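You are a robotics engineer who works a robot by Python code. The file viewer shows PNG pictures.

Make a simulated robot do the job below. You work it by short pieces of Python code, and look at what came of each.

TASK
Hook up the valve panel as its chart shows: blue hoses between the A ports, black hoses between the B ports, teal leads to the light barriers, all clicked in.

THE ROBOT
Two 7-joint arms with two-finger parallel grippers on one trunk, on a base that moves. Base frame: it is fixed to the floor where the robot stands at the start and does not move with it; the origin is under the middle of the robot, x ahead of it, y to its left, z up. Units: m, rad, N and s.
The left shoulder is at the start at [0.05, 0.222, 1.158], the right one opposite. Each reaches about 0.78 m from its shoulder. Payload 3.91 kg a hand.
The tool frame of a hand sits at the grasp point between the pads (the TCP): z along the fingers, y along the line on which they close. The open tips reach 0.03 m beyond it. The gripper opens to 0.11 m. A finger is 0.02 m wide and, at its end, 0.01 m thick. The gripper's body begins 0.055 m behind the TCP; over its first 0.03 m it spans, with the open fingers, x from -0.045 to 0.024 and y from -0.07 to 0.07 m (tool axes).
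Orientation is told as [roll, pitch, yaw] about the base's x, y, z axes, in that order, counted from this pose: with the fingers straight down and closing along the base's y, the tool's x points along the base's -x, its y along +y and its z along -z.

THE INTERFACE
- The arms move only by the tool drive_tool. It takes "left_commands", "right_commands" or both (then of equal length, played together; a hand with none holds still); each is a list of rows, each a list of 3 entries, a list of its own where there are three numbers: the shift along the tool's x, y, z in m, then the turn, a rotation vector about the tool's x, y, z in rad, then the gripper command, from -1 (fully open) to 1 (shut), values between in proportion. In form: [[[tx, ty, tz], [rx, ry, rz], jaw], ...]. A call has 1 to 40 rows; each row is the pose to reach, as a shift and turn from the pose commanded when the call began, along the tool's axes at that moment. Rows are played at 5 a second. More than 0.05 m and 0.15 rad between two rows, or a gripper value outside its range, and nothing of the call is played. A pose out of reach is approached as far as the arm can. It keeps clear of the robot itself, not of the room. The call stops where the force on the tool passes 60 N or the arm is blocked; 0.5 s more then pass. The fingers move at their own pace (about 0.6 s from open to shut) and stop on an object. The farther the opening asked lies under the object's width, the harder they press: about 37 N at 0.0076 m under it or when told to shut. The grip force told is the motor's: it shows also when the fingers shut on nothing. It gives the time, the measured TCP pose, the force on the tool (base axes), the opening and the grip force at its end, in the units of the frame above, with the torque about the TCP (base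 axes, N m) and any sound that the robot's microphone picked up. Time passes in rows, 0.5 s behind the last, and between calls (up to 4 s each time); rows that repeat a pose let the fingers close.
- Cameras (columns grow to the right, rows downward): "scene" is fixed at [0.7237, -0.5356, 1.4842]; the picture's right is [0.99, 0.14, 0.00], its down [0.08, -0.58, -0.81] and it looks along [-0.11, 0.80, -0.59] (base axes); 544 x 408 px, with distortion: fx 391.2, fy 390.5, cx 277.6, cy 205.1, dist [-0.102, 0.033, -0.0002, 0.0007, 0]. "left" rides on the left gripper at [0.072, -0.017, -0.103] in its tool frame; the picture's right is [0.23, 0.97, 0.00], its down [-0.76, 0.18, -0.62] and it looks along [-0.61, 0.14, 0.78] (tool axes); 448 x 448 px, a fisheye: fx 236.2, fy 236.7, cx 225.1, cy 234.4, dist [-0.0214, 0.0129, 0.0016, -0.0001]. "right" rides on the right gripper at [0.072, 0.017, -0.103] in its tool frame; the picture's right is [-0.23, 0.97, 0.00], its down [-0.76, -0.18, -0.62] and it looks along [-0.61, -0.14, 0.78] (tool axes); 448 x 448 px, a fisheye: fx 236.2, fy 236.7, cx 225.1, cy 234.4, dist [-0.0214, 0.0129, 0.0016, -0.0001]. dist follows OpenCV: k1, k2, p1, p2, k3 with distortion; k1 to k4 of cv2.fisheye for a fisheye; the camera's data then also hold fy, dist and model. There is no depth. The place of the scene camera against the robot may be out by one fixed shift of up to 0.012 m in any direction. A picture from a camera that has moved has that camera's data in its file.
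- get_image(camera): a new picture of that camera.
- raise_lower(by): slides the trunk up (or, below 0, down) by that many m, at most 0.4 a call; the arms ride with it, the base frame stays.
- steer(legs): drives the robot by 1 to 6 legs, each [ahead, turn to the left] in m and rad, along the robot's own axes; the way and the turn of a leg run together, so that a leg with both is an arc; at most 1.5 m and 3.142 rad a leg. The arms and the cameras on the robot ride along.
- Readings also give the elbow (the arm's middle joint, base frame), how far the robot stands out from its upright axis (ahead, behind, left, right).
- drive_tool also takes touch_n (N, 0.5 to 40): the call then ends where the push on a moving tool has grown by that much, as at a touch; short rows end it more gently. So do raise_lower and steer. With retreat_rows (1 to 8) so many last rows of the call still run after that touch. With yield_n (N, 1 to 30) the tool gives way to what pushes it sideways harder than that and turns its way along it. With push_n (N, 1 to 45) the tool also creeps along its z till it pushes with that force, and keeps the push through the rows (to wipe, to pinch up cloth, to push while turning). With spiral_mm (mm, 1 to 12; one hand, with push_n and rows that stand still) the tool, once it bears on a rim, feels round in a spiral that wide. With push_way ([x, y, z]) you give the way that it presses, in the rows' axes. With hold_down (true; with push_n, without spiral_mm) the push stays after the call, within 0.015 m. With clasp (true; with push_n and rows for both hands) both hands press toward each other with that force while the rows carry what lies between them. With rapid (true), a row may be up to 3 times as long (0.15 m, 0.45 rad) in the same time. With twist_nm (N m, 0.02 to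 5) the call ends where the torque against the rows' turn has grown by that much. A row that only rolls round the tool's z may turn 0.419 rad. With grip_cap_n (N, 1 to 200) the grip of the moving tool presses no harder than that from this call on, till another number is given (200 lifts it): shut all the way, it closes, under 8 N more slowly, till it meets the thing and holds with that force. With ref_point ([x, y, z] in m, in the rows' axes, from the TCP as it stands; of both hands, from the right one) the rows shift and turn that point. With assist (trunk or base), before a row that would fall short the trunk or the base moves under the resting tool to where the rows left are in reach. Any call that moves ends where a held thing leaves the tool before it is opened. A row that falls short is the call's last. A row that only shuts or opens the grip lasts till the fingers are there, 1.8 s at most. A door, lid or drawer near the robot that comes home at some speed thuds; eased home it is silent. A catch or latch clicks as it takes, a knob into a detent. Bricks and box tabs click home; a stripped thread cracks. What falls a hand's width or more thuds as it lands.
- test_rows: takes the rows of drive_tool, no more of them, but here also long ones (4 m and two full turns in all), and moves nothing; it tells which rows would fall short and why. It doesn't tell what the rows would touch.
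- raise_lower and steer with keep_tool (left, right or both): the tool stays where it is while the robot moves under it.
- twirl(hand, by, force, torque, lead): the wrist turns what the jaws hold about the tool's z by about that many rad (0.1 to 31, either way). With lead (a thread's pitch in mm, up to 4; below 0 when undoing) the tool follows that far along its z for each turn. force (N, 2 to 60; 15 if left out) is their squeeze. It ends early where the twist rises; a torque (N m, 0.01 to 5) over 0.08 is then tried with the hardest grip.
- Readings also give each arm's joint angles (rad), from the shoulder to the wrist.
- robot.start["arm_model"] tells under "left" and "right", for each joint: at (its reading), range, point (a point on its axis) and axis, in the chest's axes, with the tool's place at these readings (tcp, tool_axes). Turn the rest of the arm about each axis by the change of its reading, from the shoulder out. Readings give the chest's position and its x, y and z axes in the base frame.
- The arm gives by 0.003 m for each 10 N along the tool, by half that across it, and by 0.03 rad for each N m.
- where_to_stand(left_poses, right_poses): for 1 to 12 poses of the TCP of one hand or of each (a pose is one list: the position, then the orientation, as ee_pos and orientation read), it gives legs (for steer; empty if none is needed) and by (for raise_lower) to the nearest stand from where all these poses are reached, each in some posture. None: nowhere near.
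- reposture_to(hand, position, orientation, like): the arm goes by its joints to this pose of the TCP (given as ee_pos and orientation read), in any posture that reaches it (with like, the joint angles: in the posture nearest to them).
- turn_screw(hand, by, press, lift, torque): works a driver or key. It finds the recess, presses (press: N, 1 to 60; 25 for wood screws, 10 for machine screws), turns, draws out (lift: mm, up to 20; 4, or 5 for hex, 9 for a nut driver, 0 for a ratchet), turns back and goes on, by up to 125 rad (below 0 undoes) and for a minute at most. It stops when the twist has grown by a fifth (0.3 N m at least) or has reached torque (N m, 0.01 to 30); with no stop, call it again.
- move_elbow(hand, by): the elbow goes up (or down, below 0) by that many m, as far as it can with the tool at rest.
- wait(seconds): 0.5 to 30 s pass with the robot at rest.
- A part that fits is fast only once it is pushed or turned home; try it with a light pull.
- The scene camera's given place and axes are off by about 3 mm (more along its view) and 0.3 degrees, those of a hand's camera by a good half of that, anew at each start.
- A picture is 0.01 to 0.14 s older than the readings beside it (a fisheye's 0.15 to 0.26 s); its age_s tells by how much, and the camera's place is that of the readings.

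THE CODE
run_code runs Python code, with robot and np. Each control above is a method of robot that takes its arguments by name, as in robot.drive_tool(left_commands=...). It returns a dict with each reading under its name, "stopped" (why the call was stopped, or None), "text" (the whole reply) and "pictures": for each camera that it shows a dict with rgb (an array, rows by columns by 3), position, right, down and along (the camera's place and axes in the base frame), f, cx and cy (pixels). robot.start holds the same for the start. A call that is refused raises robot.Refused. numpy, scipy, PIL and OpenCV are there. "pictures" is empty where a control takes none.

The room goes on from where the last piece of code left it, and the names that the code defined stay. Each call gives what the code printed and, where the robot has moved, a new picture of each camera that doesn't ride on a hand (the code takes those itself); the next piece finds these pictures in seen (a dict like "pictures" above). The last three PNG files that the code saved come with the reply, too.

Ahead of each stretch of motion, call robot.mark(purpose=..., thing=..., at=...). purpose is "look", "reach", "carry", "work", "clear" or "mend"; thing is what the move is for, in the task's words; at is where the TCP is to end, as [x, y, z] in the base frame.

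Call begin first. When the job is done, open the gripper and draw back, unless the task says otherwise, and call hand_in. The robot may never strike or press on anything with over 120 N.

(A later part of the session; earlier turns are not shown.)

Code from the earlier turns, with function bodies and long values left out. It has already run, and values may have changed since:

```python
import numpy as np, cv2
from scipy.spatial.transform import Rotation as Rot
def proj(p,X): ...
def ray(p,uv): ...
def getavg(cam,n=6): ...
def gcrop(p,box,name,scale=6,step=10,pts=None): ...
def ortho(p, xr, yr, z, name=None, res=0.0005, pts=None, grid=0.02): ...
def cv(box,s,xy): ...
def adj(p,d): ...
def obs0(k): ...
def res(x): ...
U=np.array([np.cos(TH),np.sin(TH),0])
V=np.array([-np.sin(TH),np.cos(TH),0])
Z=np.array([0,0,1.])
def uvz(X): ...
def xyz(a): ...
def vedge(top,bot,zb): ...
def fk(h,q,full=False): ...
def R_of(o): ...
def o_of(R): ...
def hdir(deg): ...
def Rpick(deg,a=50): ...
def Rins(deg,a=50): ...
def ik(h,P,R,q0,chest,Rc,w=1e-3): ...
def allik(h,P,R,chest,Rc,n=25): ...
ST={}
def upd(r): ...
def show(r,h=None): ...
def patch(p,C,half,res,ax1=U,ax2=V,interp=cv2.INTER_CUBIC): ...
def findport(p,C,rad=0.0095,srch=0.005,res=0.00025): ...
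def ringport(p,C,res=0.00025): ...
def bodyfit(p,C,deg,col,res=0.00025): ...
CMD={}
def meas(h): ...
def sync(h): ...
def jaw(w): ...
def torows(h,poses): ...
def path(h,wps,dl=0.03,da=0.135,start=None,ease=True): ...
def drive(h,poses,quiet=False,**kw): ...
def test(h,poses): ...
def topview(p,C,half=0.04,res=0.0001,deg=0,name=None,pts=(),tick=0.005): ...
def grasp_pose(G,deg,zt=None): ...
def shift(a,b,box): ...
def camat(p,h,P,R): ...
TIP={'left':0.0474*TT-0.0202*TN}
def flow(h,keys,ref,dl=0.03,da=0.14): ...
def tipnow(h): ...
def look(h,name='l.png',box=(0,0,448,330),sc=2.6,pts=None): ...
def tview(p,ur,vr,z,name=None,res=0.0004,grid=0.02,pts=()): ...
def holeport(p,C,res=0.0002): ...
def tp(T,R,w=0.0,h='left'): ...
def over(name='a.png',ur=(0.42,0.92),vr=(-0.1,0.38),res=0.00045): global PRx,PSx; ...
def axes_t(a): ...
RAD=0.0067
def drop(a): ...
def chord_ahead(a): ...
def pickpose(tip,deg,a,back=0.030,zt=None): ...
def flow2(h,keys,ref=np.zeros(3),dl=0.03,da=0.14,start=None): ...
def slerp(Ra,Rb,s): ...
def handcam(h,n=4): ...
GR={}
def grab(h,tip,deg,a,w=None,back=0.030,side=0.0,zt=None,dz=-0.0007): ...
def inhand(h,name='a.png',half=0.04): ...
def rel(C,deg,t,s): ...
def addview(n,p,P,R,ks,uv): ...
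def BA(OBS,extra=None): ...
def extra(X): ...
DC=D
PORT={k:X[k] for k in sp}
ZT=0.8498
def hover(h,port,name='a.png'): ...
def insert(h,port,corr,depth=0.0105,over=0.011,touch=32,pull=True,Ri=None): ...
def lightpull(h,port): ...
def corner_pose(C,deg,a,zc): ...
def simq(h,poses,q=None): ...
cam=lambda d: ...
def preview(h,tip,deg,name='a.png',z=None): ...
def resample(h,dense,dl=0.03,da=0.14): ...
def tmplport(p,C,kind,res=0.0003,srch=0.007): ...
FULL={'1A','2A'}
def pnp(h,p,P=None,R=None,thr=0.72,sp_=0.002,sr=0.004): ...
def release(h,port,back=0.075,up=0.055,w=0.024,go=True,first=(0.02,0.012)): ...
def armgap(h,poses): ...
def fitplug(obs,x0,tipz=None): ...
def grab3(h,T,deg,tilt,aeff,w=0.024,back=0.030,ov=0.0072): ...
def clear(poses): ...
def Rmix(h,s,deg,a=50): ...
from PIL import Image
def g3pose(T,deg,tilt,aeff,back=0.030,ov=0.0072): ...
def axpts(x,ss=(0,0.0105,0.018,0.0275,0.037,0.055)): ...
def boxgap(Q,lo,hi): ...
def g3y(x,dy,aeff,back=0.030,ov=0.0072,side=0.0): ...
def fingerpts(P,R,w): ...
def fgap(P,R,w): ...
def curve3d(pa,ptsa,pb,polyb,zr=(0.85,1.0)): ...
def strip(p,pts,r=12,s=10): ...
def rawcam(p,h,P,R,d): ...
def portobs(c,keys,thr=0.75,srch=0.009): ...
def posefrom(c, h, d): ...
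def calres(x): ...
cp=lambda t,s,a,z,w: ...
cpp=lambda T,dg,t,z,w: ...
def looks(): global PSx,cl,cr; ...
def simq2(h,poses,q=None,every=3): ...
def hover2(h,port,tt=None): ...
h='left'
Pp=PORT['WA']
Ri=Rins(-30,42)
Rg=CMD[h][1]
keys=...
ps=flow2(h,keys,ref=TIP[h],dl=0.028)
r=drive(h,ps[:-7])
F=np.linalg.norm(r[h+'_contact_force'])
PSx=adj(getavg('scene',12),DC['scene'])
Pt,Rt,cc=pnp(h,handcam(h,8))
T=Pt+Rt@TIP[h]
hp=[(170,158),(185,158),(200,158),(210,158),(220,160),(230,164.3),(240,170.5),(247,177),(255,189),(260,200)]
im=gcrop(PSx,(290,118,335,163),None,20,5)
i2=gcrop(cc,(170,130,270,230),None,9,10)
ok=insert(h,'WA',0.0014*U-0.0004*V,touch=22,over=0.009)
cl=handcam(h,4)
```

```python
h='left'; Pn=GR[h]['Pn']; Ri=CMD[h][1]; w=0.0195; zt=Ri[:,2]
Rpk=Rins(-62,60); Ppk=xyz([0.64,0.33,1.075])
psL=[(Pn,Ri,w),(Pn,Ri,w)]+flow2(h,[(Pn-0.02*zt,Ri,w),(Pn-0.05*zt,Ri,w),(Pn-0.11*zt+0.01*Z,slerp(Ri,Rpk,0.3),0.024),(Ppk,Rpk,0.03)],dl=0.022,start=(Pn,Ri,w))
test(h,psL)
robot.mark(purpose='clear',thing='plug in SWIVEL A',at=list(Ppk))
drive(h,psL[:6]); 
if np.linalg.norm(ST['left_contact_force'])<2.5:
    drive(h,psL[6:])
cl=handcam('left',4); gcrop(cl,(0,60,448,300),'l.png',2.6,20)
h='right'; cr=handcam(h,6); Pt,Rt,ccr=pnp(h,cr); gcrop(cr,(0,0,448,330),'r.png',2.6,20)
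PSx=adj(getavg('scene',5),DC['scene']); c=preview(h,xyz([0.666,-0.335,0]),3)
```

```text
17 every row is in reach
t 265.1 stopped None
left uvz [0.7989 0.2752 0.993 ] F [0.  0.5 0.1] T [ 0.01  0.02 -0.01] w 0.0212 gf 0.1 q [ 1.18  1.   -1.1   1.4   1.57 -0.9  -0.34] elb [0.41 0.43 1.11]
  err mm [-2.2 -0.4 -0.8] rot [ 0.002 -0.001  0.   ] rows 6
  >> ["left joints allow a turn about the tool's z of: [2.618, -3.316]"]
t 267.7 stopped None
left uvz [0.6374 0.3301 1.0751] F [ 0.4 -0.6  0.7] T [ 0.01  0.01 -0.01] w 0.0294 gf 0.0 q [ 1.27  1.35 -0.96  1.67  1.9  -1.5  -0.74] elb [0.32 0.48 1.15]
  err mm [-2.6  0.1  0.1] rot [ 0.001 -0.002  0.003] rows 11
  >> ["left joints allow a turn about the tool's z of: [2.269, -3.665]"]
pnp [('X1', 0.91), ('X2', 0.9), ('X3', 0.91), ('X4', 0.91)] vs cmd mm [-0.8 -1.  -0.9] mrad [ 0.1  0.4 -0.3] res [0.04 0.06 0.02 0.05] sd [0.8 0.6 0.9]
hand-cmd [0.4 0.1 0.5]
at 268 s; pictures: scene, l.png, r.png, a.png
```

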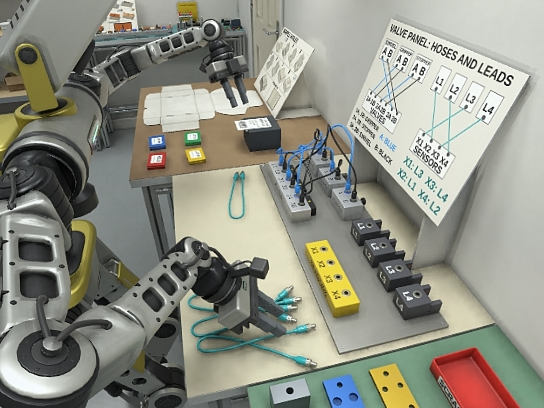

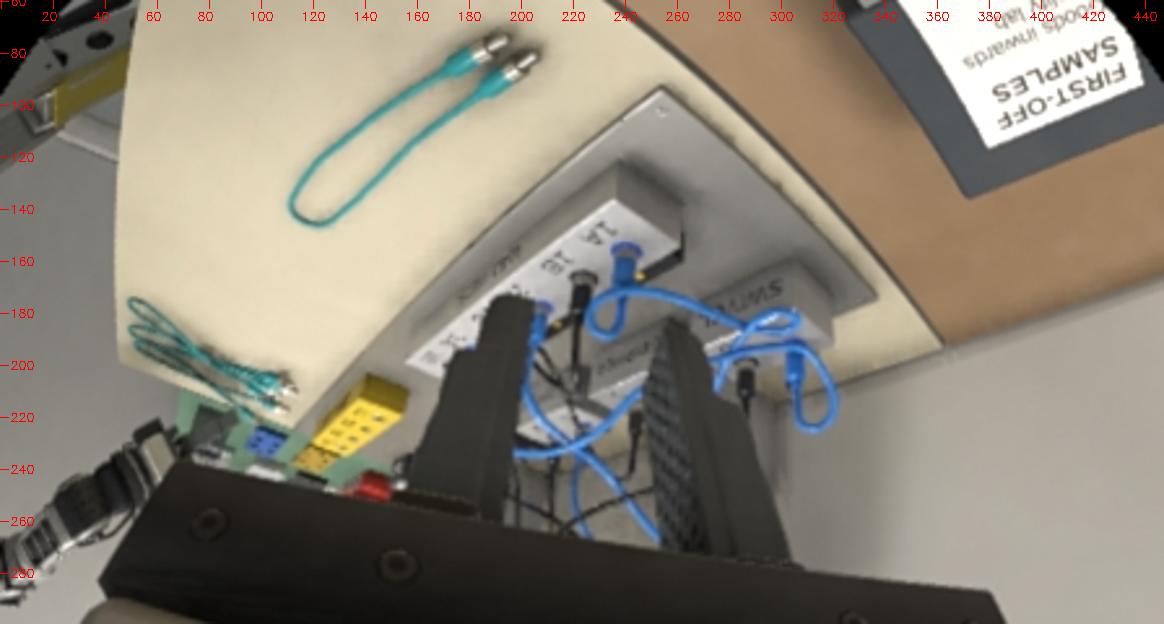

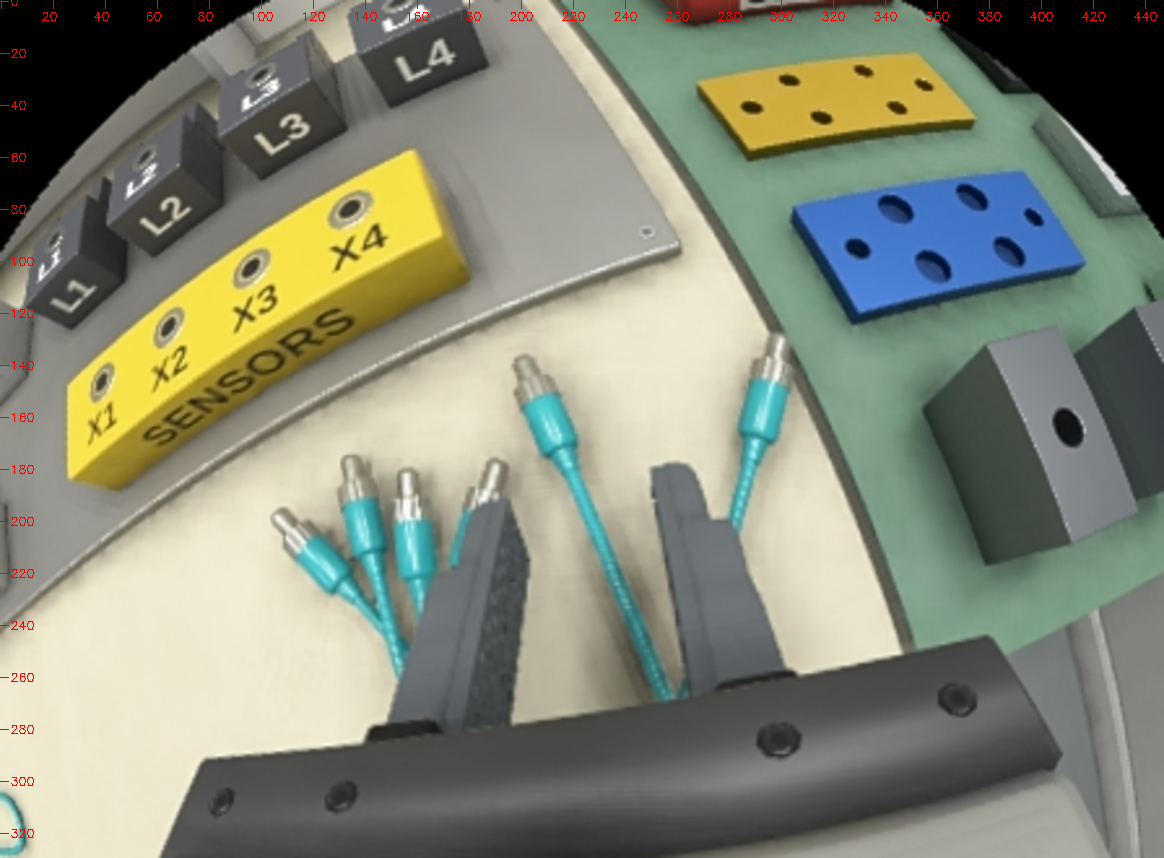

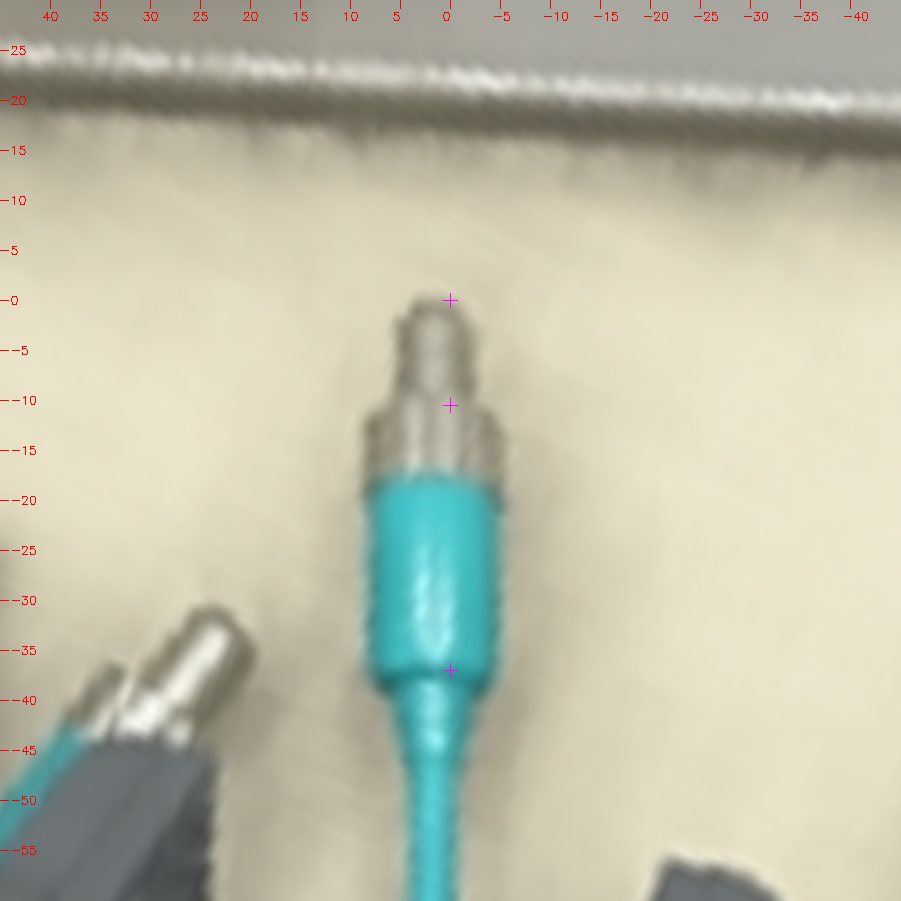

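```python
h='right'; Tk=rel(xyz([0.666,-0.335,0]),3,0.2,1.7); dk=3.0
Pg,Rg=pickpose(Tk,dk,45,0.030); sv=np.cross(Z,hdir(dk)); Pg=Pg-0.0014*sv-0.0004*Z
robot.mark(purpose='reach',thing='plug of a teal lead',at=list(Pg))
ps=flow2(h,[(Pg+0.022*Z-0.008*hdir(dk),Rg,0.021),(Pg+0.010*Z,Rg,0.0195),(Pg,Rg,0.0195)],dl=0.014)
test(h,ps); r=drive(h,ps)
if not r['stopped'] and np.linalg.norm(r[h+'_contact_force'])<6:
    r=drive(h,[(Pg,Rg,0.0)]); tt,tn=axes_t(45); TIP[h]=(0.030+chord_ahead(45))*tt-(drop(45)-RAD)*tn; GR[h]=dict(a=45,deg=dk,tt=tt,tn=tn); inhand(h,'a.png')
else: print('NOT CLOSING')
```

```text
7 every row is in reach
t 269.3 stopped None
right uvz [ 0.6214 -0.3368  0.8798] F [ 0.4 -1.1  1.2] T [-0.01  0.    0.  ] w 0.0204 gf 0.1 q [ 1.59  1.33 -2.21  2.22  0.25 -0.8  -1.63] elb [ 0.33 -0.55  1.16]
  err mm [-0.7  0.2  2.1] rot [-0.004  0.    -0.005] rows 7
  >> ["right joints allow a turn about the tool's z of: [4.887, -1.571]"]
t 269.9 stopped None
right uvz [ 0.6212 -0.3368  0.8797] F [0.3 0.1 0.6] T [-0.01  0.    0.01] w 0.0121 gf 36.8 q [ 1.59  1.33 -2.21  2.22  0.25 -0.8  -1.63] elb [ 0.33 -0.55  1.16]
  err mm [-0.9  0.2  2. ] rot [-0.004  0.    -0.005] rows 1
  >> ["right joints allow a turn about the tool's z of: [4.887, -1.571]"]
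at 270 s; pictures: scene, a.png
```

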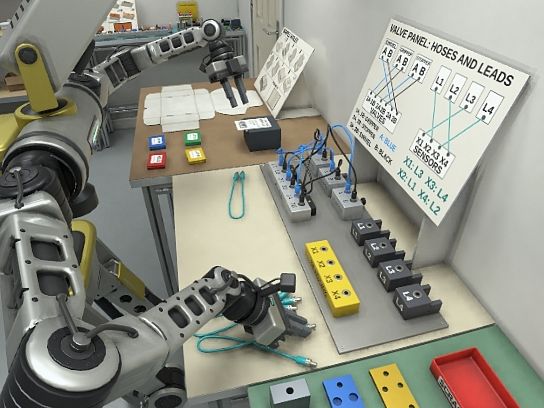

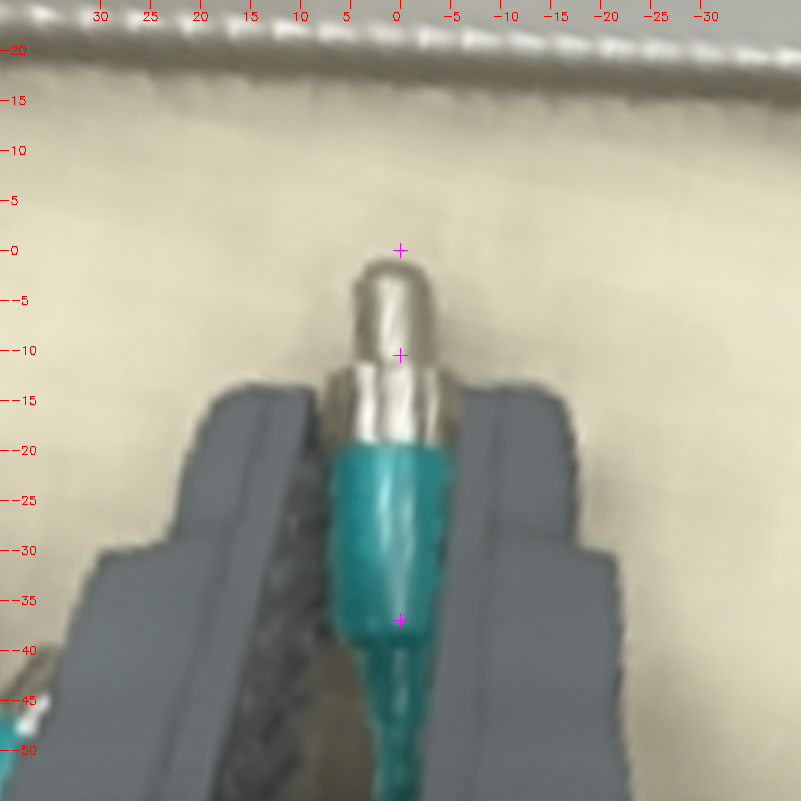

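```python
tt,tn=GR[h]['tt'],GR[h]['tn']; TIP[h]=TIP[h]-0.0008*tt-0.001*tn+0.0004*np.cross(tn,tt)
Pp=PORT['X4']; Ri=Rins(5,45)
keys=[(xyz([0.670,-0.326,0.880]),Rmix(h,0.03,3,45),0),(xyz([0.688,-0.298,0.905]),Rmix(h,0.28,3,45),0),(xyz([0.712,-0.286,0.918]),Rmix(h,0.62,4,45),0),(Pp+0.028*Z-0.005*U+0.004*V,Rmix(h,0.94,5,45),0),(Pp+0.016*Z,Ri,0)]
ps=flow2(h,keys,ref=TIP[h],dl=0.025)
test(h,ps); clear(ps); simq(h,ps)
robot.mark(purpose='carry',thing='teal lead plug to port X4',at=list(ps[-1][0]))
drive(h,ps); e,cc=hover2(h,'X4')
```

```text
25 every row is in reach
chart gap [0.346 0.3   0.294 0.289 0.284 0.267 0.261 0.257 0.253 0.249 0.245 0.242 0.24  0.235 0.231 0.227 0.224 0.229 0.226 0.222 0.231 0.225 0.216 0.212 0.212]
lowest body [0.905 0.912 0.917 0.922 0.922 0.922 0.923 0.925 0.928 0.932 0.937 0.942 0.942 0.943 0.945 0.947 0.95  0.954 0.958 0.956 0.956 0.956 0.951 0.948 0.947]
0 [ 1.64  1.34 -2.17  2.26  0.34 -0.84 -1.62] 0.0 [ 0.33 -0.54  1.16]
4 [ 1.6   1.25 -2.03  2.27  0.46 -0.96 -1.1 ] 0.0 [ 0.36 -0.54  1.16]
8 [ 1.54  1.18 -1.9   2.24  0.53 -1.01 -0.59] 0.0 [ 0.38 -0.53  1.15]
12 [ 1.49  1.14 -1.77  2.19  0.61 -1.04 -0.12] 0.0 [ 0.39 -0.52  1.15]
16 [ 1.43  1.14 -1.67  2.13  0.66 -1.02  0.33] 0.0 [ 0.39 -0.52  1.14]
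20 [ 1.36  1.15 -1.57  2.07  0.71 -0.99  0.78] 0.0 [ 0.39 -0.52  1.13]
24 [ 1.29  1.15 -1.52  2.02  0.7  -0.95  1.07] 0.0 [ 0.38 -0.52  1.13]
t 275.2 stopped None
right uvz [ 0.7134 -0.3011  0.9485] F [ 0.7  0.6 -0.3] T [-0.02  0.01  0.02] w 0.0121 gf 37.0 q [ 1.25  1.14 -1.47  2.02  0.7  -0.96  1.05] elb [ 0.38 -0.52  1.12]
  err mm [-0.1  0.1  0.3] rot [-0.003 -0.001  0.001] rows 25
  >> ["right joints allow a turn about the tool's z of: [2.094, -4.538]"]
pnp [('X2', 0.87), ('X3', 0.89), ('X4', 0.93)] vs cmd mm [-1.2 -0.1 -0.2] mrad [-2.3  0.4  0.6] res [0.19 0.37 0.11] sd [0.7 0.3 0.4]
tip-port [-1.2 -0.3 15.8]
at 275 s; pictures: scene, l.png, a.png
```

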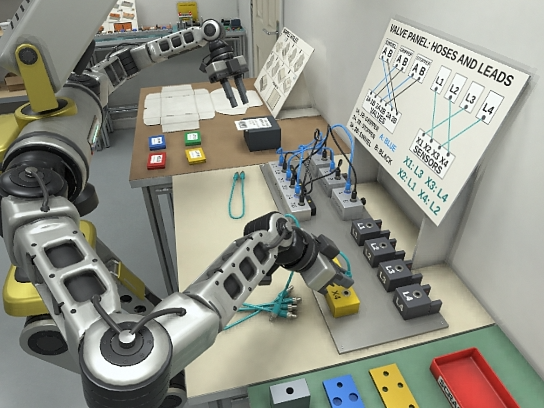

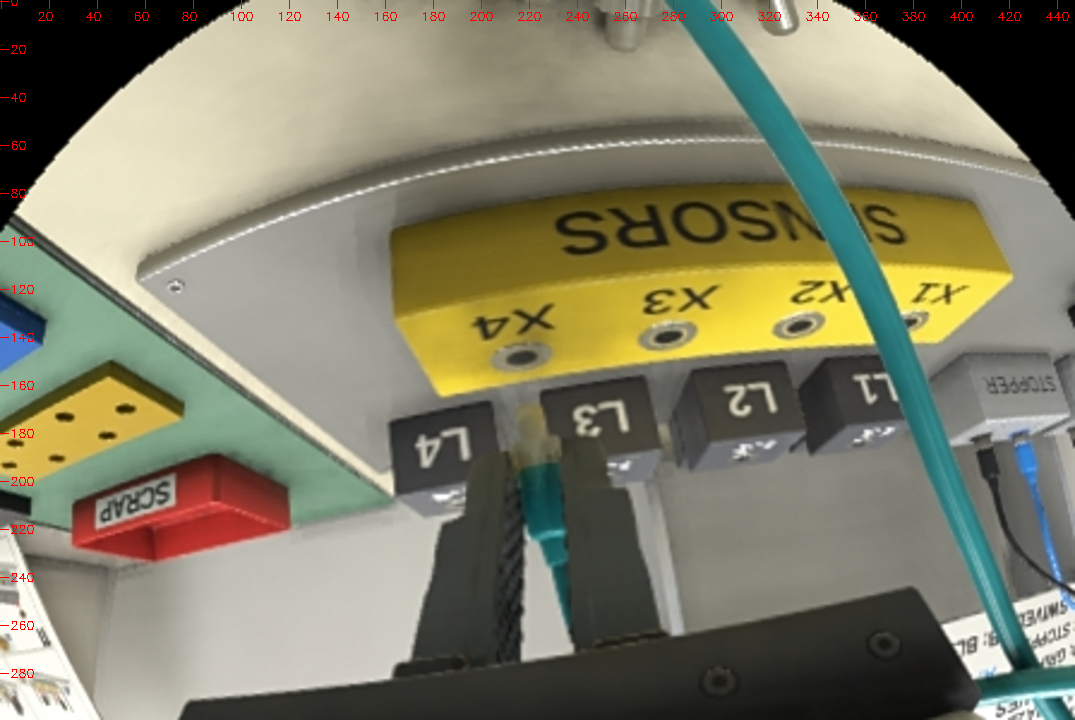

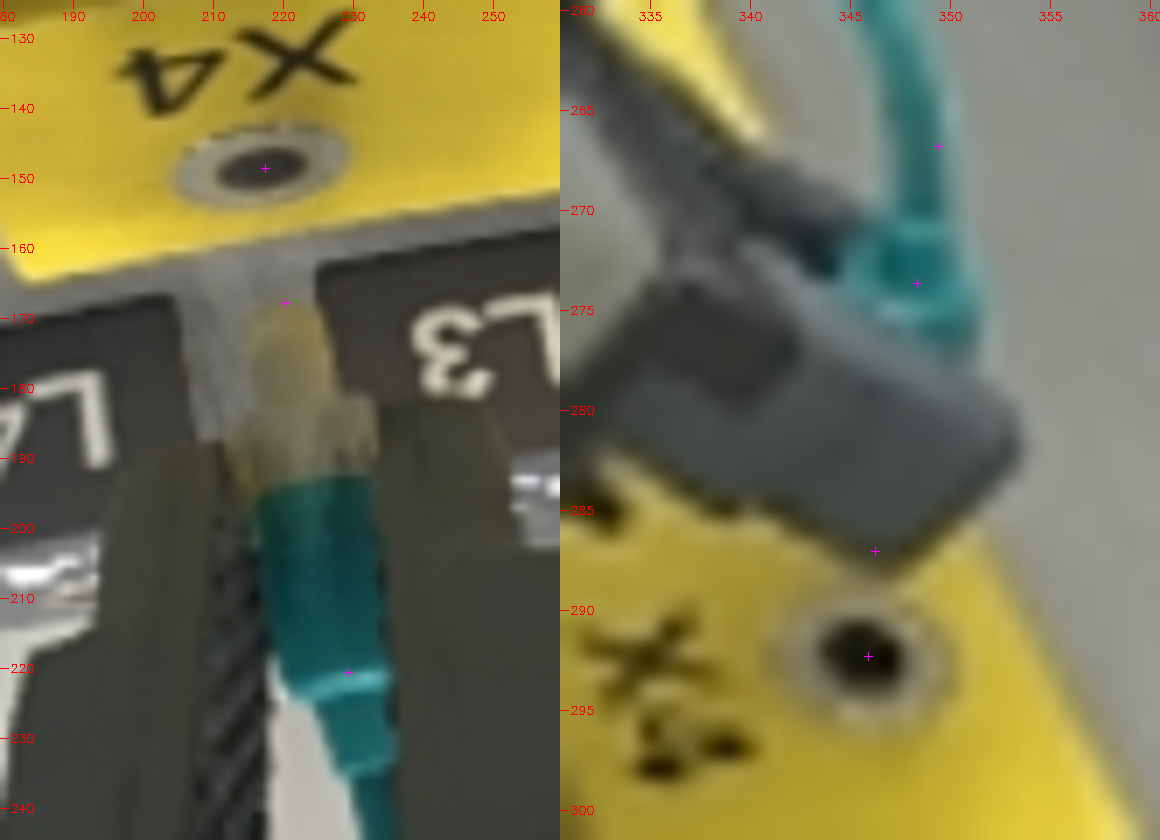

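```python
ok=insert(h,'X4',0.0014*U+0.0003*V,touch=24,over=0.009)
print(ok)
if ok: FULL.add('X4')
PSx=adj(getavg('scene',6),DC['scene']); cl=handcam('left',5); cr=handcam('right',4)
gcrop(PSx,(240,200,370,335),'a.png',7,10); gcrop(cl,(60,170,170,250),'l.png',9,10); gcrop(cr,(0,0,448,330),'r.png',2.4,20);
```

```text
t 277.9 stopped None
right uvz [ 0.7146 -0.3022  0.9204] F [-2.4  0.1 10.1] T [ 0.04 -0.16  0.01] w 0.0121 gf 37.1 q [ 1.17  1.12 -1.48  1.98  0.6  -0.9   1.1 ] elb [ 0.38 -0.52  1.11]
  err mm [-0.3 -1.4  7.7] rot [ 0.    -0.017  0.005] rows 12
  >> ["right joints allow a turn about the tool's z of: [3.316, -4.712]", 'heard: snap']
PRESS tip-port [  1.9  -0.9 -11.4] snap True
t 278.9 stopped None
right uvz [ 0.7155 -0.3005  0.9204] F [ 4.1  3.1 -6.7] T [0.07 0.02 0.06] w 0.0121 gf 36.9 q [ 1.2   1.12 -1.51  1.98  0.63 -0.91  1.09] elb [ 0.39 -0.52  1.11]
  err mm [ 0.8  1.  -5. ] rot [-0.001  0.005  0.005] rows 4
  >> ["right joints allow a turn about the tool's z of: [3.316, -4.712]"]
PULL F -6.7 rise mm 0.0 tip-port [  1.8   0.7 -11.9]
True
at 279 s; pictures: scene, a.png, l.png, r.png
```

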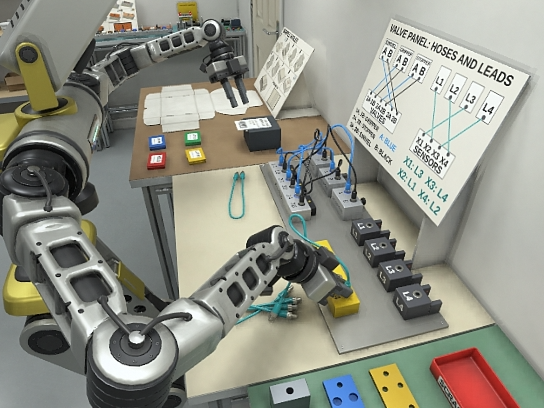

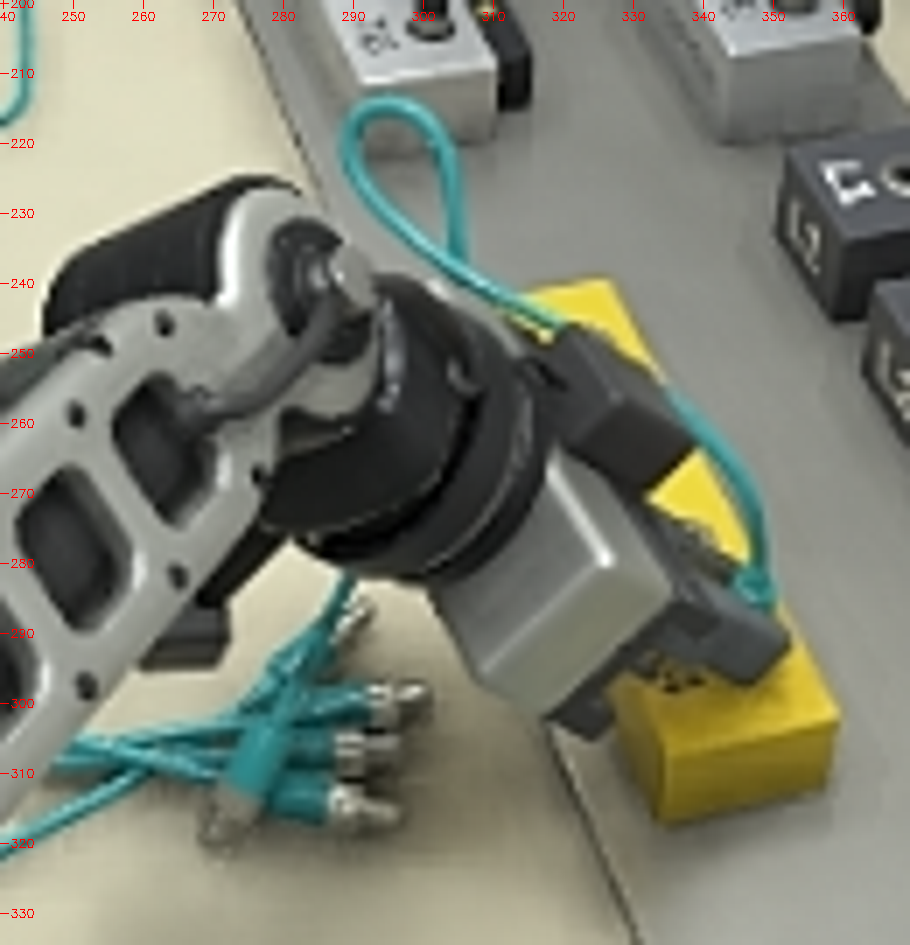

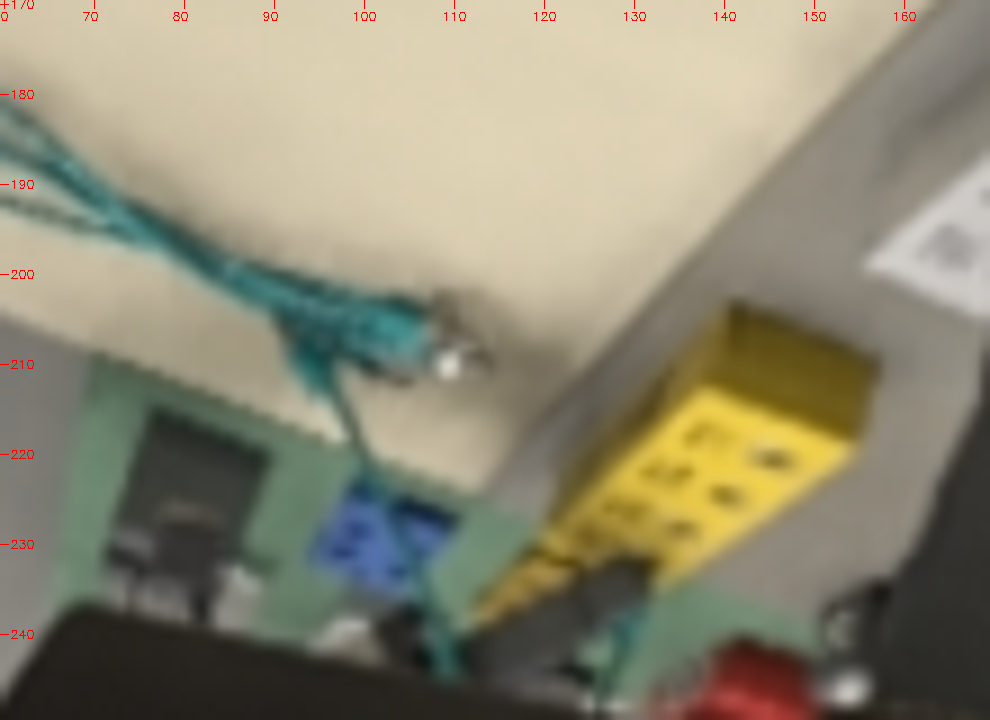

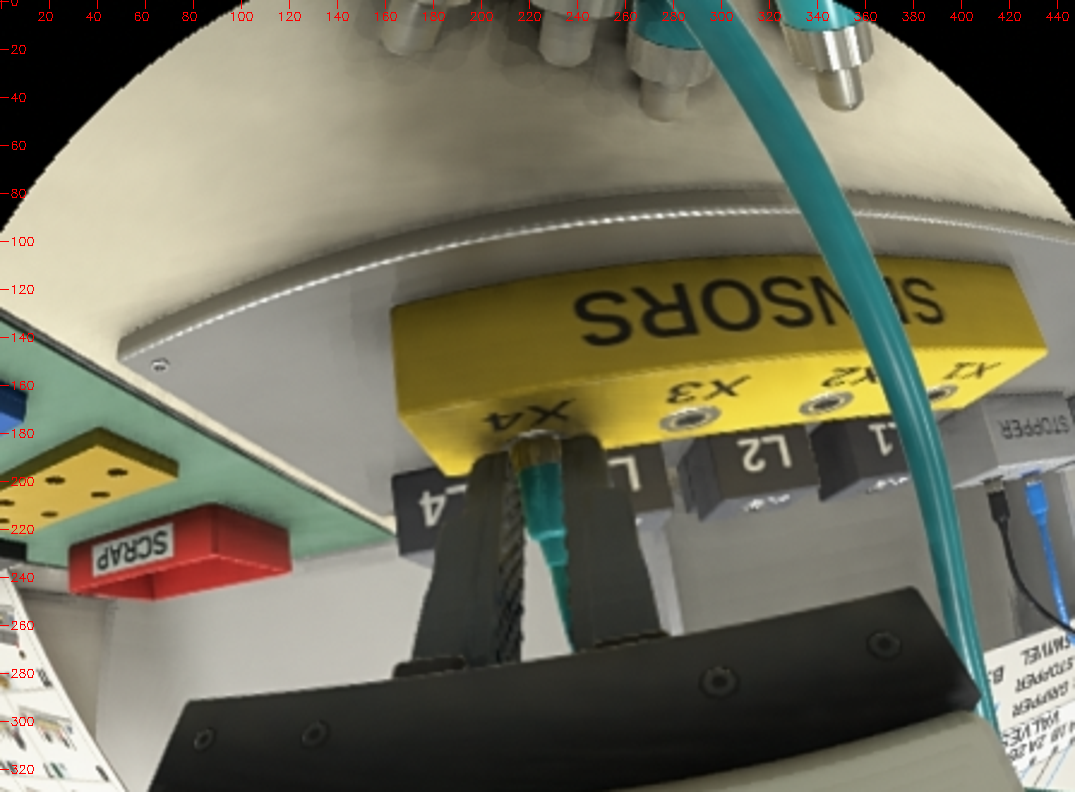

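```python
i1=gcrop(PSx,(258,278,303,323),None,18,5); i2=gcrop(cl,(78,193,123,238),None,18,5)
Image.fromarray(np.hstack([i1,i2])).save('a.png')
```

```text
at 279 s; pictures: a.png
```

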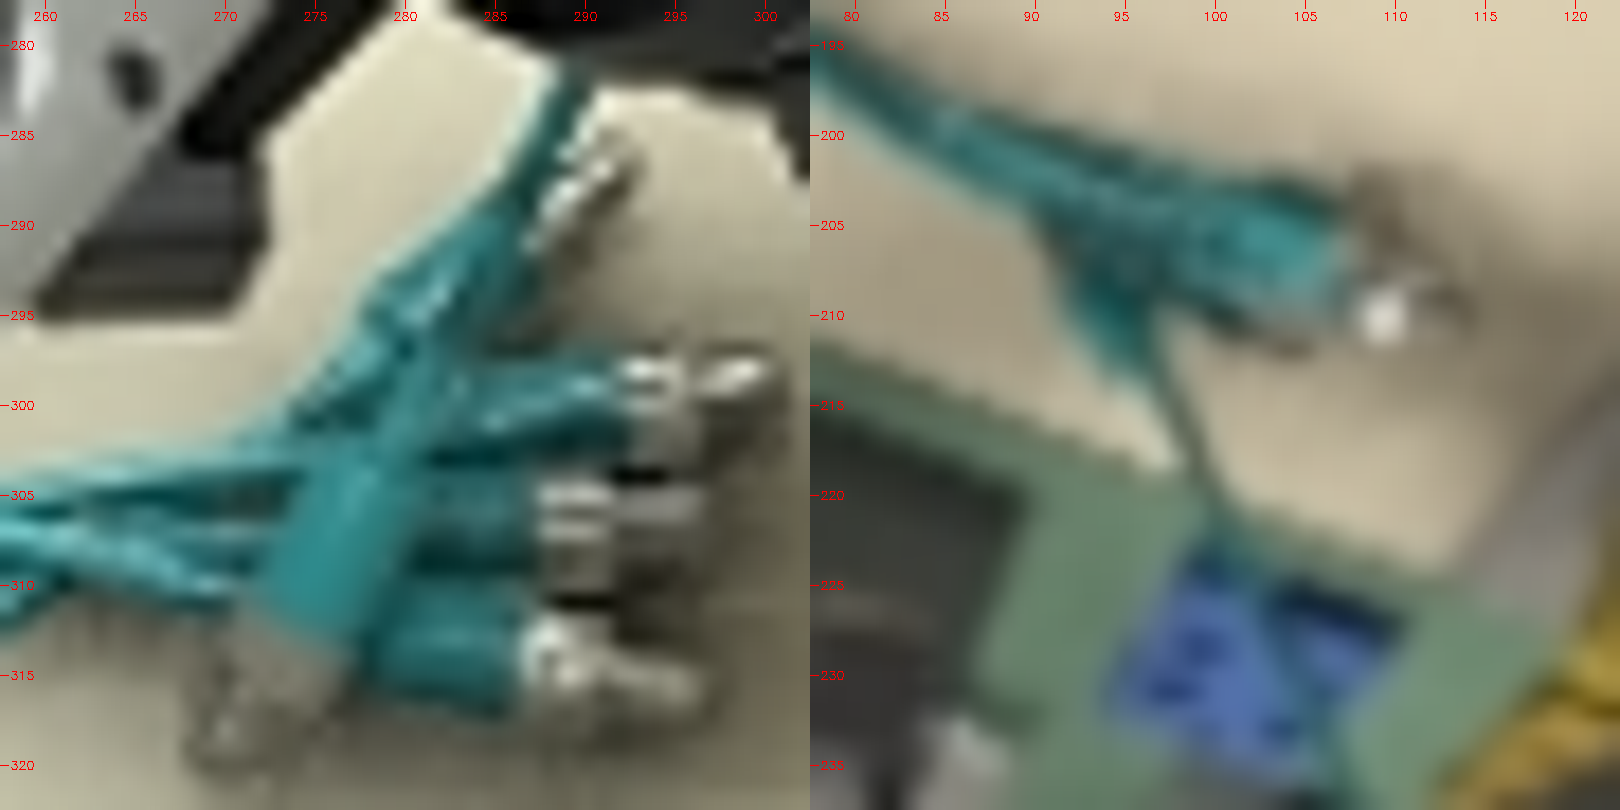

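```python
obs=[(PSx,0.0,(270,320),0.8),(PSx,0.018,(274,312),0.5),(PSx,0.0365,(278.3,303),0.6),(PSx,0.06,(283.5,292.5),1.5),
     (cl,0.0275,(94.3,209.5),1.0),(cl,0.06,(97.8,217),2.0)]
xk=fitplug(obs,[0.595,-0.30,0.853,235,35],tipz=ZT+0.004)
ae=45; Pg,Rg,tipv=g3y(xk,0,ae); print(uvz(Pg))
Pn=GR[h]['Pn']; Ri=CMD[h][1]; w=0.020; d=hdir(5); Ph=Pg+0.042*Z-0.004*hdir(xk[3])
keys=[(Pn-0.018*d+0.013*Z,Ri,w),(xyz([0.655,-0.305,0.955]),slerp(Ri,Rg,0.35),0.026),(Ph,Rg,0.03)]
ps=[(Pn,Ri,w),(Pn,Ri,w)]+flow2(h,keys,dl=0.022,start=(Pn,Ri,w))
test(h,ps+[(Pg,Rg,0.024)]); simq(h,ps+[(Pg,Rg,0.024)]); clear(ps)
```

```text
[  0.5822  -0.2995   0.8518 221.2632  39.0152] [-0.1  0.3 -0.  -0.3 -0.3  0.3 -0.1 -0.2  0.5  0.8  0.7 -0.  -0.1]
[ 0.598  -0.2856  0.896 ]
14 every row is in reach
0 [ 1.2   1.12 -1.51  1.98  0.62 -0.91  1.1 ] 0.0 [ 0.39 -0.52  1.11]
4 [ 1.33  1.22 -1.49  2.1   0.99 -1.07  0.77] 0.0 [ 0.37 -0.53  1.14]
8 [ 1.44  1.1  -1.5   2.01  1.38 -1.44  0.38] 0.0 [ 0.4  -0.51  1.15]
12 [ 1.45  0.97 -1.55  1.92  1.5  -1.62  0.23] 0.0 [ 0.43 -0.49  1.14]
13 [ 1.37  0.97 -1.59  1.9   1.43 -1.53  0.23] 0.0 [ 0.43 -0.49  1.13]
chart gap [0.219 0.219 0.235 0.236 0.248 0.257 0.263 0.269 0.248 0.251 0.263 0.261 0.261]
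lowest body [0.92  0.92  0.932 0.954 0.976 0.988 0.993 0.996 0.999 0.999 0.993 0.988 0.988]
at 279 s; pictures: scene
```

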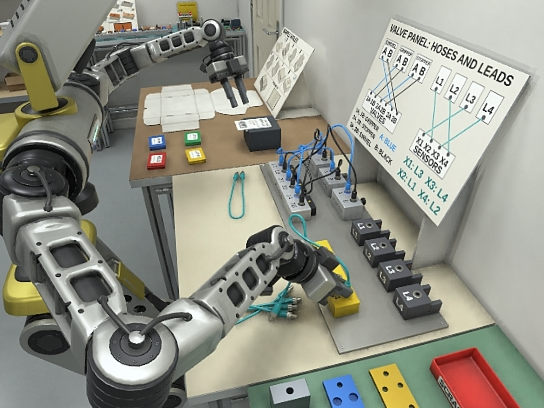

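```python
def closeup(h,xk,name='a.png'):
    global ch_,PSx
    ch_=handcam(h,5); PSx=adj(getavg('scene',4),DC['scene'])
    P_=axpts(xk); xl,yl=proj(ch_,P_[3])[0].round().astype(int); xs,ys=proj(PSx,P_[3])[0].round().astype(int)
    gcrop(ch_,(0,0,448,300),'l.png',2.4,20)
    i1=gcrop(ch_,(xl-45,yl-45,xl+45,yl+45),None,9,10,pts=P_)
    i2=gcrop(PSx,(xs-22,ys-25,xs+23,ys+20),None,18,5,pts=P_)
    Image.fromarray(np.hstack([i1,i2])).save(name)
robot.mark(purpose='clear',thing='plug in X4',at=list(ps[3][0])); drive(h,ps[:4],quiet=True)
robot.mark(purpose='reach',thing='free plug of the teal lead',at=list(ps[-1][0])); drive(h,ps[4:])
closeup(h,xk)
```

```text
t 282.5 stopped None
right uvz [ 0.6013 -0.2826  0.9388] F [-0.   0.8  0.1] T [-0.02 -0.03  0.01] w 0.0293 gf 0.0 q [ 1.46  0.97 -1.56  1.91  1.51 -1.62  0.23] elb [ 0.43 -0.49  1.15]
  err mm [0.3 0.3 0.8] rot [-0.004  0.003  0.003] rows 9
  >> ["right joints allow a turn about the tool's z of: [2.793, -3.142]"]
at 282 s; pictures: scene, l.png, a.png
```

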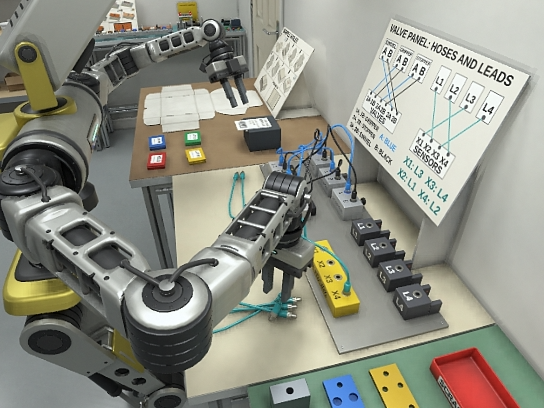

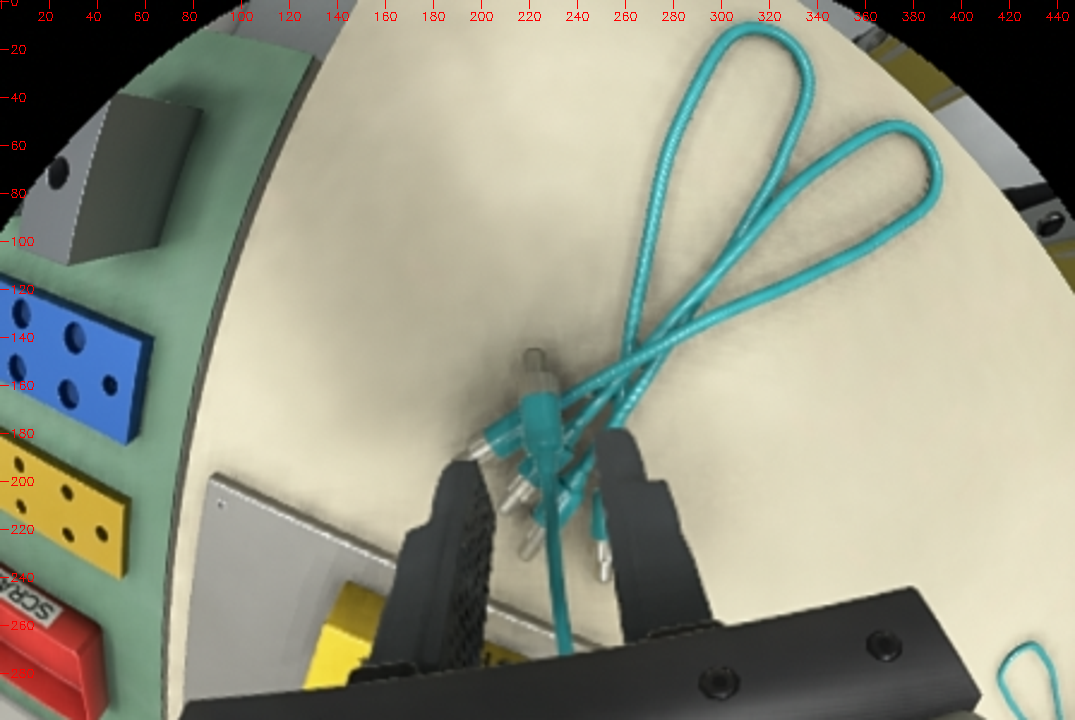

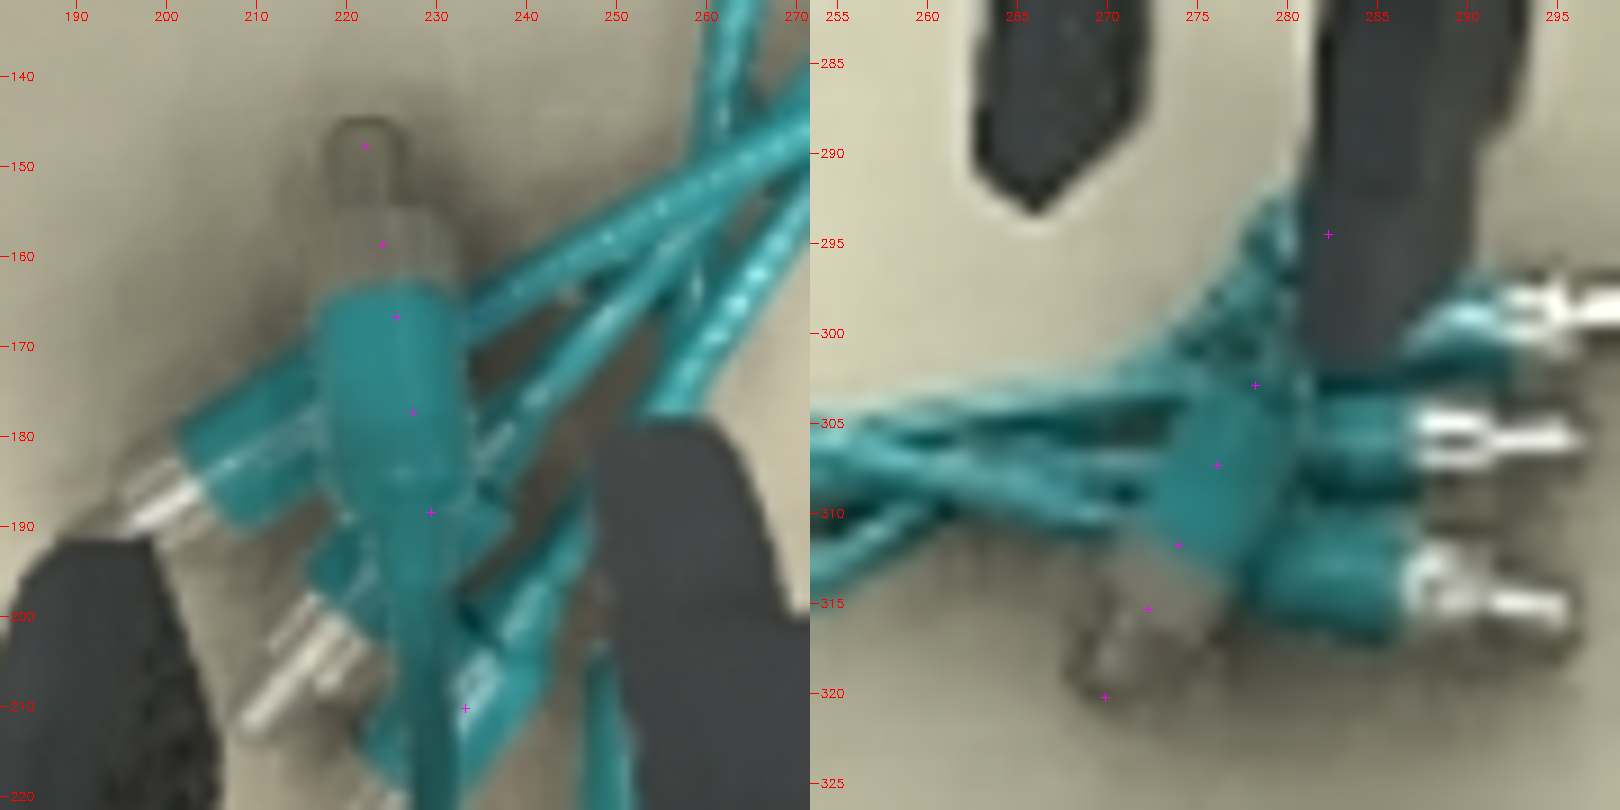

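```python
obs=[(ch_,0.0,(222.2,144.8),0.7),(ch_,0.018,(224.3,163.8),0.7),(ch_,0.037,(226.4,186.5),0.9),(ch_,0.055,(229,208),2.0),(PSx,0.0,(270,320),0.8),(PSx,0.018,(274.2,312),0.4),(PSx,0.0365,(278.3,303),0.6)]
xk=fitplug(obs,xk,tipz=ZT+0.004)
def grab4(h,xk,ae,w=0.021,back=0.0305,ov=0.0072,dy=0,side=0.0,off=None,touch=None):
    Pg,Rg,tipv=g3y(xk,dy,ae,back=back,ov=ov,side=side); off=(ch_['P']-CMD[h][0]) if off is None else off; Pc=Pg-off
    print(uvz(Pg),fgap(Pg,Rg,w))
    robot.mark(purpose='reach',thing='free plug of the teal lead',at=list(Pg))
    ps=flow2(h,[(Pc+0.018*Z,Rg,w),(Pc,Rg,w)],dl=0.012)
    r=drive(h,ps,touch_n=touch) if touch else drive(h,ps)
    if r['stopped'] or np.linalg.norm(r[h+'_contact_force'])>6: print('NOT CLOSING'); return None
    r=drive(h,[(Pc,Rg,0.0)]); tt,tn=axes_t(ae); TIP[h]=tipv.copy(); TIP[h][1]=0; GR[h]=dict(a=ae,deg=xk[3]+dy,tt=tt,tn=tn); inhand(h,'a.png'); return r
r=grab4(h,xk,46,ov=0.006,touch=5)
```

```text
[  0.5804  -0.3005   0.8527 216.9165  40.493 ] [-0.2  1.1 -0.2  1.2  0.1 -0.1 -0.1  0.3 -1.1  0.7 -1.7  0.9 -0.4  1.5  0.8]
[ 0.5962 -0.2886  0.8986] {'valve': 260.9, 'plate': 72.8, 'table': 18.0, 'sens': 82.2}
t 284.5 stopped None
right uvz [ 0.5975 -0.289   0.8965] F [ 0.1 -0.   0. ] T [ 0.01 -0.02  0.  ] w 0.0214 gf 0.1 q [ 1.37  0.98 -1.59  1.9   1.44 -1.53  0.29] elb [ 0.43 -0.49  1.13]
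  err mm [ 1.5 -0.9 -1.1] rot [-0.001  0.004  0.001] rows 6
  >> ["right joints allow a turn about the tool's z of: [2.618, -3.316]"]
t 285.1 stopped None
right uvz [ 0.5974 -0.2888  0.8964] F [ 0.3 -0.  -0.1] T [ 0.01  0.02 -0.01] w 0.0121 gf 36.9 q [ 1.37  0.98 -1.59  1.9   1.43 -1.53  0.29] elb [ 0.43 -0.49  1.13]
  err mm [ 1.5 -0.7 -1.2] rot [-0.001  0.004  0.001] rows 1
  >> ["right joints allow a turn about the tool's z of: [2.618, -3.316]"]
at 285 s; pictures: scene, a.png
```

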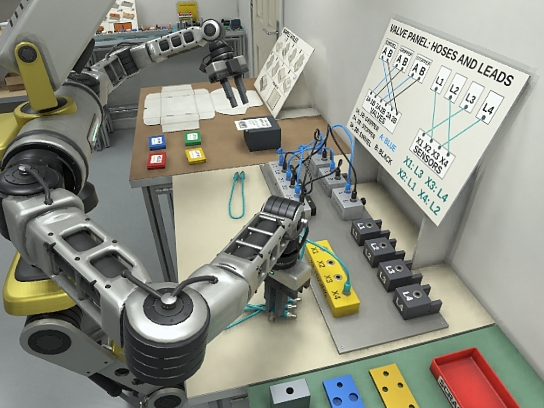

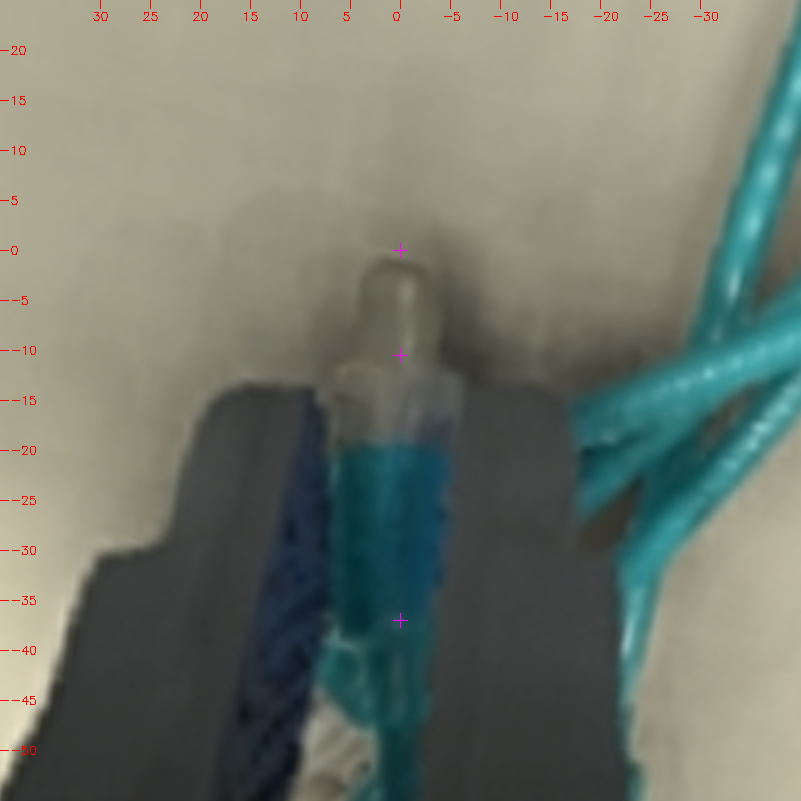

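```python
tt,tn=GR[h]['tt'],GR[h]['tn']; TIP[h]=TIP[h]-0.001*tt+0.0013*tn+0.0002*np.cross(tn,tt)
Pp=PORT['L2']; Ri=Rins(-3,46); Rg=CMD[h][1]
keys=[(xyz([0.579,-0.298,0.878]),slerp(Rg,Ri,0.05),0),(xyz([0.60,-0.235,0.92]),slerp(Rg,Ri,0.45),0),(xyz([0.665,-0.155,0.942]),slerp(Rg,Ri,0.88),0),(xyz([0.765,-0.15,0.945]),Ri,0),(Pp+0.036*Z-0.014*U+0.01*V,Ri,0),(Pp+0.016*Z,Ri,0)]
ps=flow2(h,keys,ref=TIP[h],dl=0.026)
test(h,ps); clear(ps); simq(h,ps)
robot.mark(purpose='carry',thing='teal lead plug to light barrier L2',at=list(ps[-1][0]))
drive(h,ps); e,cc=hover2(h,'L2')
```

```text
18 every row is in reach
chart gap [0.269 0.289 0.279 0.287 0.291 0.289 0.284 0.276 0.254 0.23  0.204 0.179 0.155 0.131 0.107 0.085 0.078 0.078]
lowest body [0.975 0.993 1.003 1.008 1.013 1.015 1.013 1.002 0.999 0.996 0.993 0.99  0.989 0.986 0.981 0.967 0.959 0.958]
0 [ 1.41  1.02 -1.56  1.97  1.45 -1.54  0.35] 0.0 [ 0.42 -0.5   1.14]
4 [ 1.44  0.94 -1.48  2.24  1.14 -1.47  1.03] 0.0 [ 0.44 -0.49  1.14]
8 [ 1.41  0.66 -1.51  2.09  0.74 -1.52  1.43] 0.0 [ 0.49 -0.42  1.13]
12 [ 1.41  0.59 -1.5   1.72  0.71 -1.31  1.29] 0.0 [ 0.5  -0.41  1.13]
16 [ 1.38  0.54 -1.51  1.39  0.74 -1.08  1.1 ] 0.0 [ 0.51 -0.39  1.12]
17 [ 1.38  0.53 -1.51  1.38  0.74 -1.08  1.1 ] 0.0 [ 0.51 -0.39  1.12]
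t 289.2 stopped None
right uvz [ 0.845  -0.196   0.9579] F [ 0.2 -0.1  0.1] T [-0.01 -0.03 -0.04] w 0.0121 gf 37.2 q [ 1.39  0.54 -1.52  1.39  0.75 -1.07  1.11] elb [ 0.51 -0.39  1.12]
  err mm [-0.5  0.1  1.2] rot [ 0.004 -0.003  0.003] rows 18
  >> ["right joints allow a turn about the tool's z of: [2.967, -4.538]"]
pnp [('L3', 0.76), ('L4', 0.72)] vs cmd mm [-0.9 -0.3 -0.7] mrad [ 0.8  0.2 -0.3] res [0.05 0.14] sd [1.3 1.  0.9]
tip-port [-0.8 -0.2 15.3]
at 289 s; pictures: scene, l.png, a.png
```

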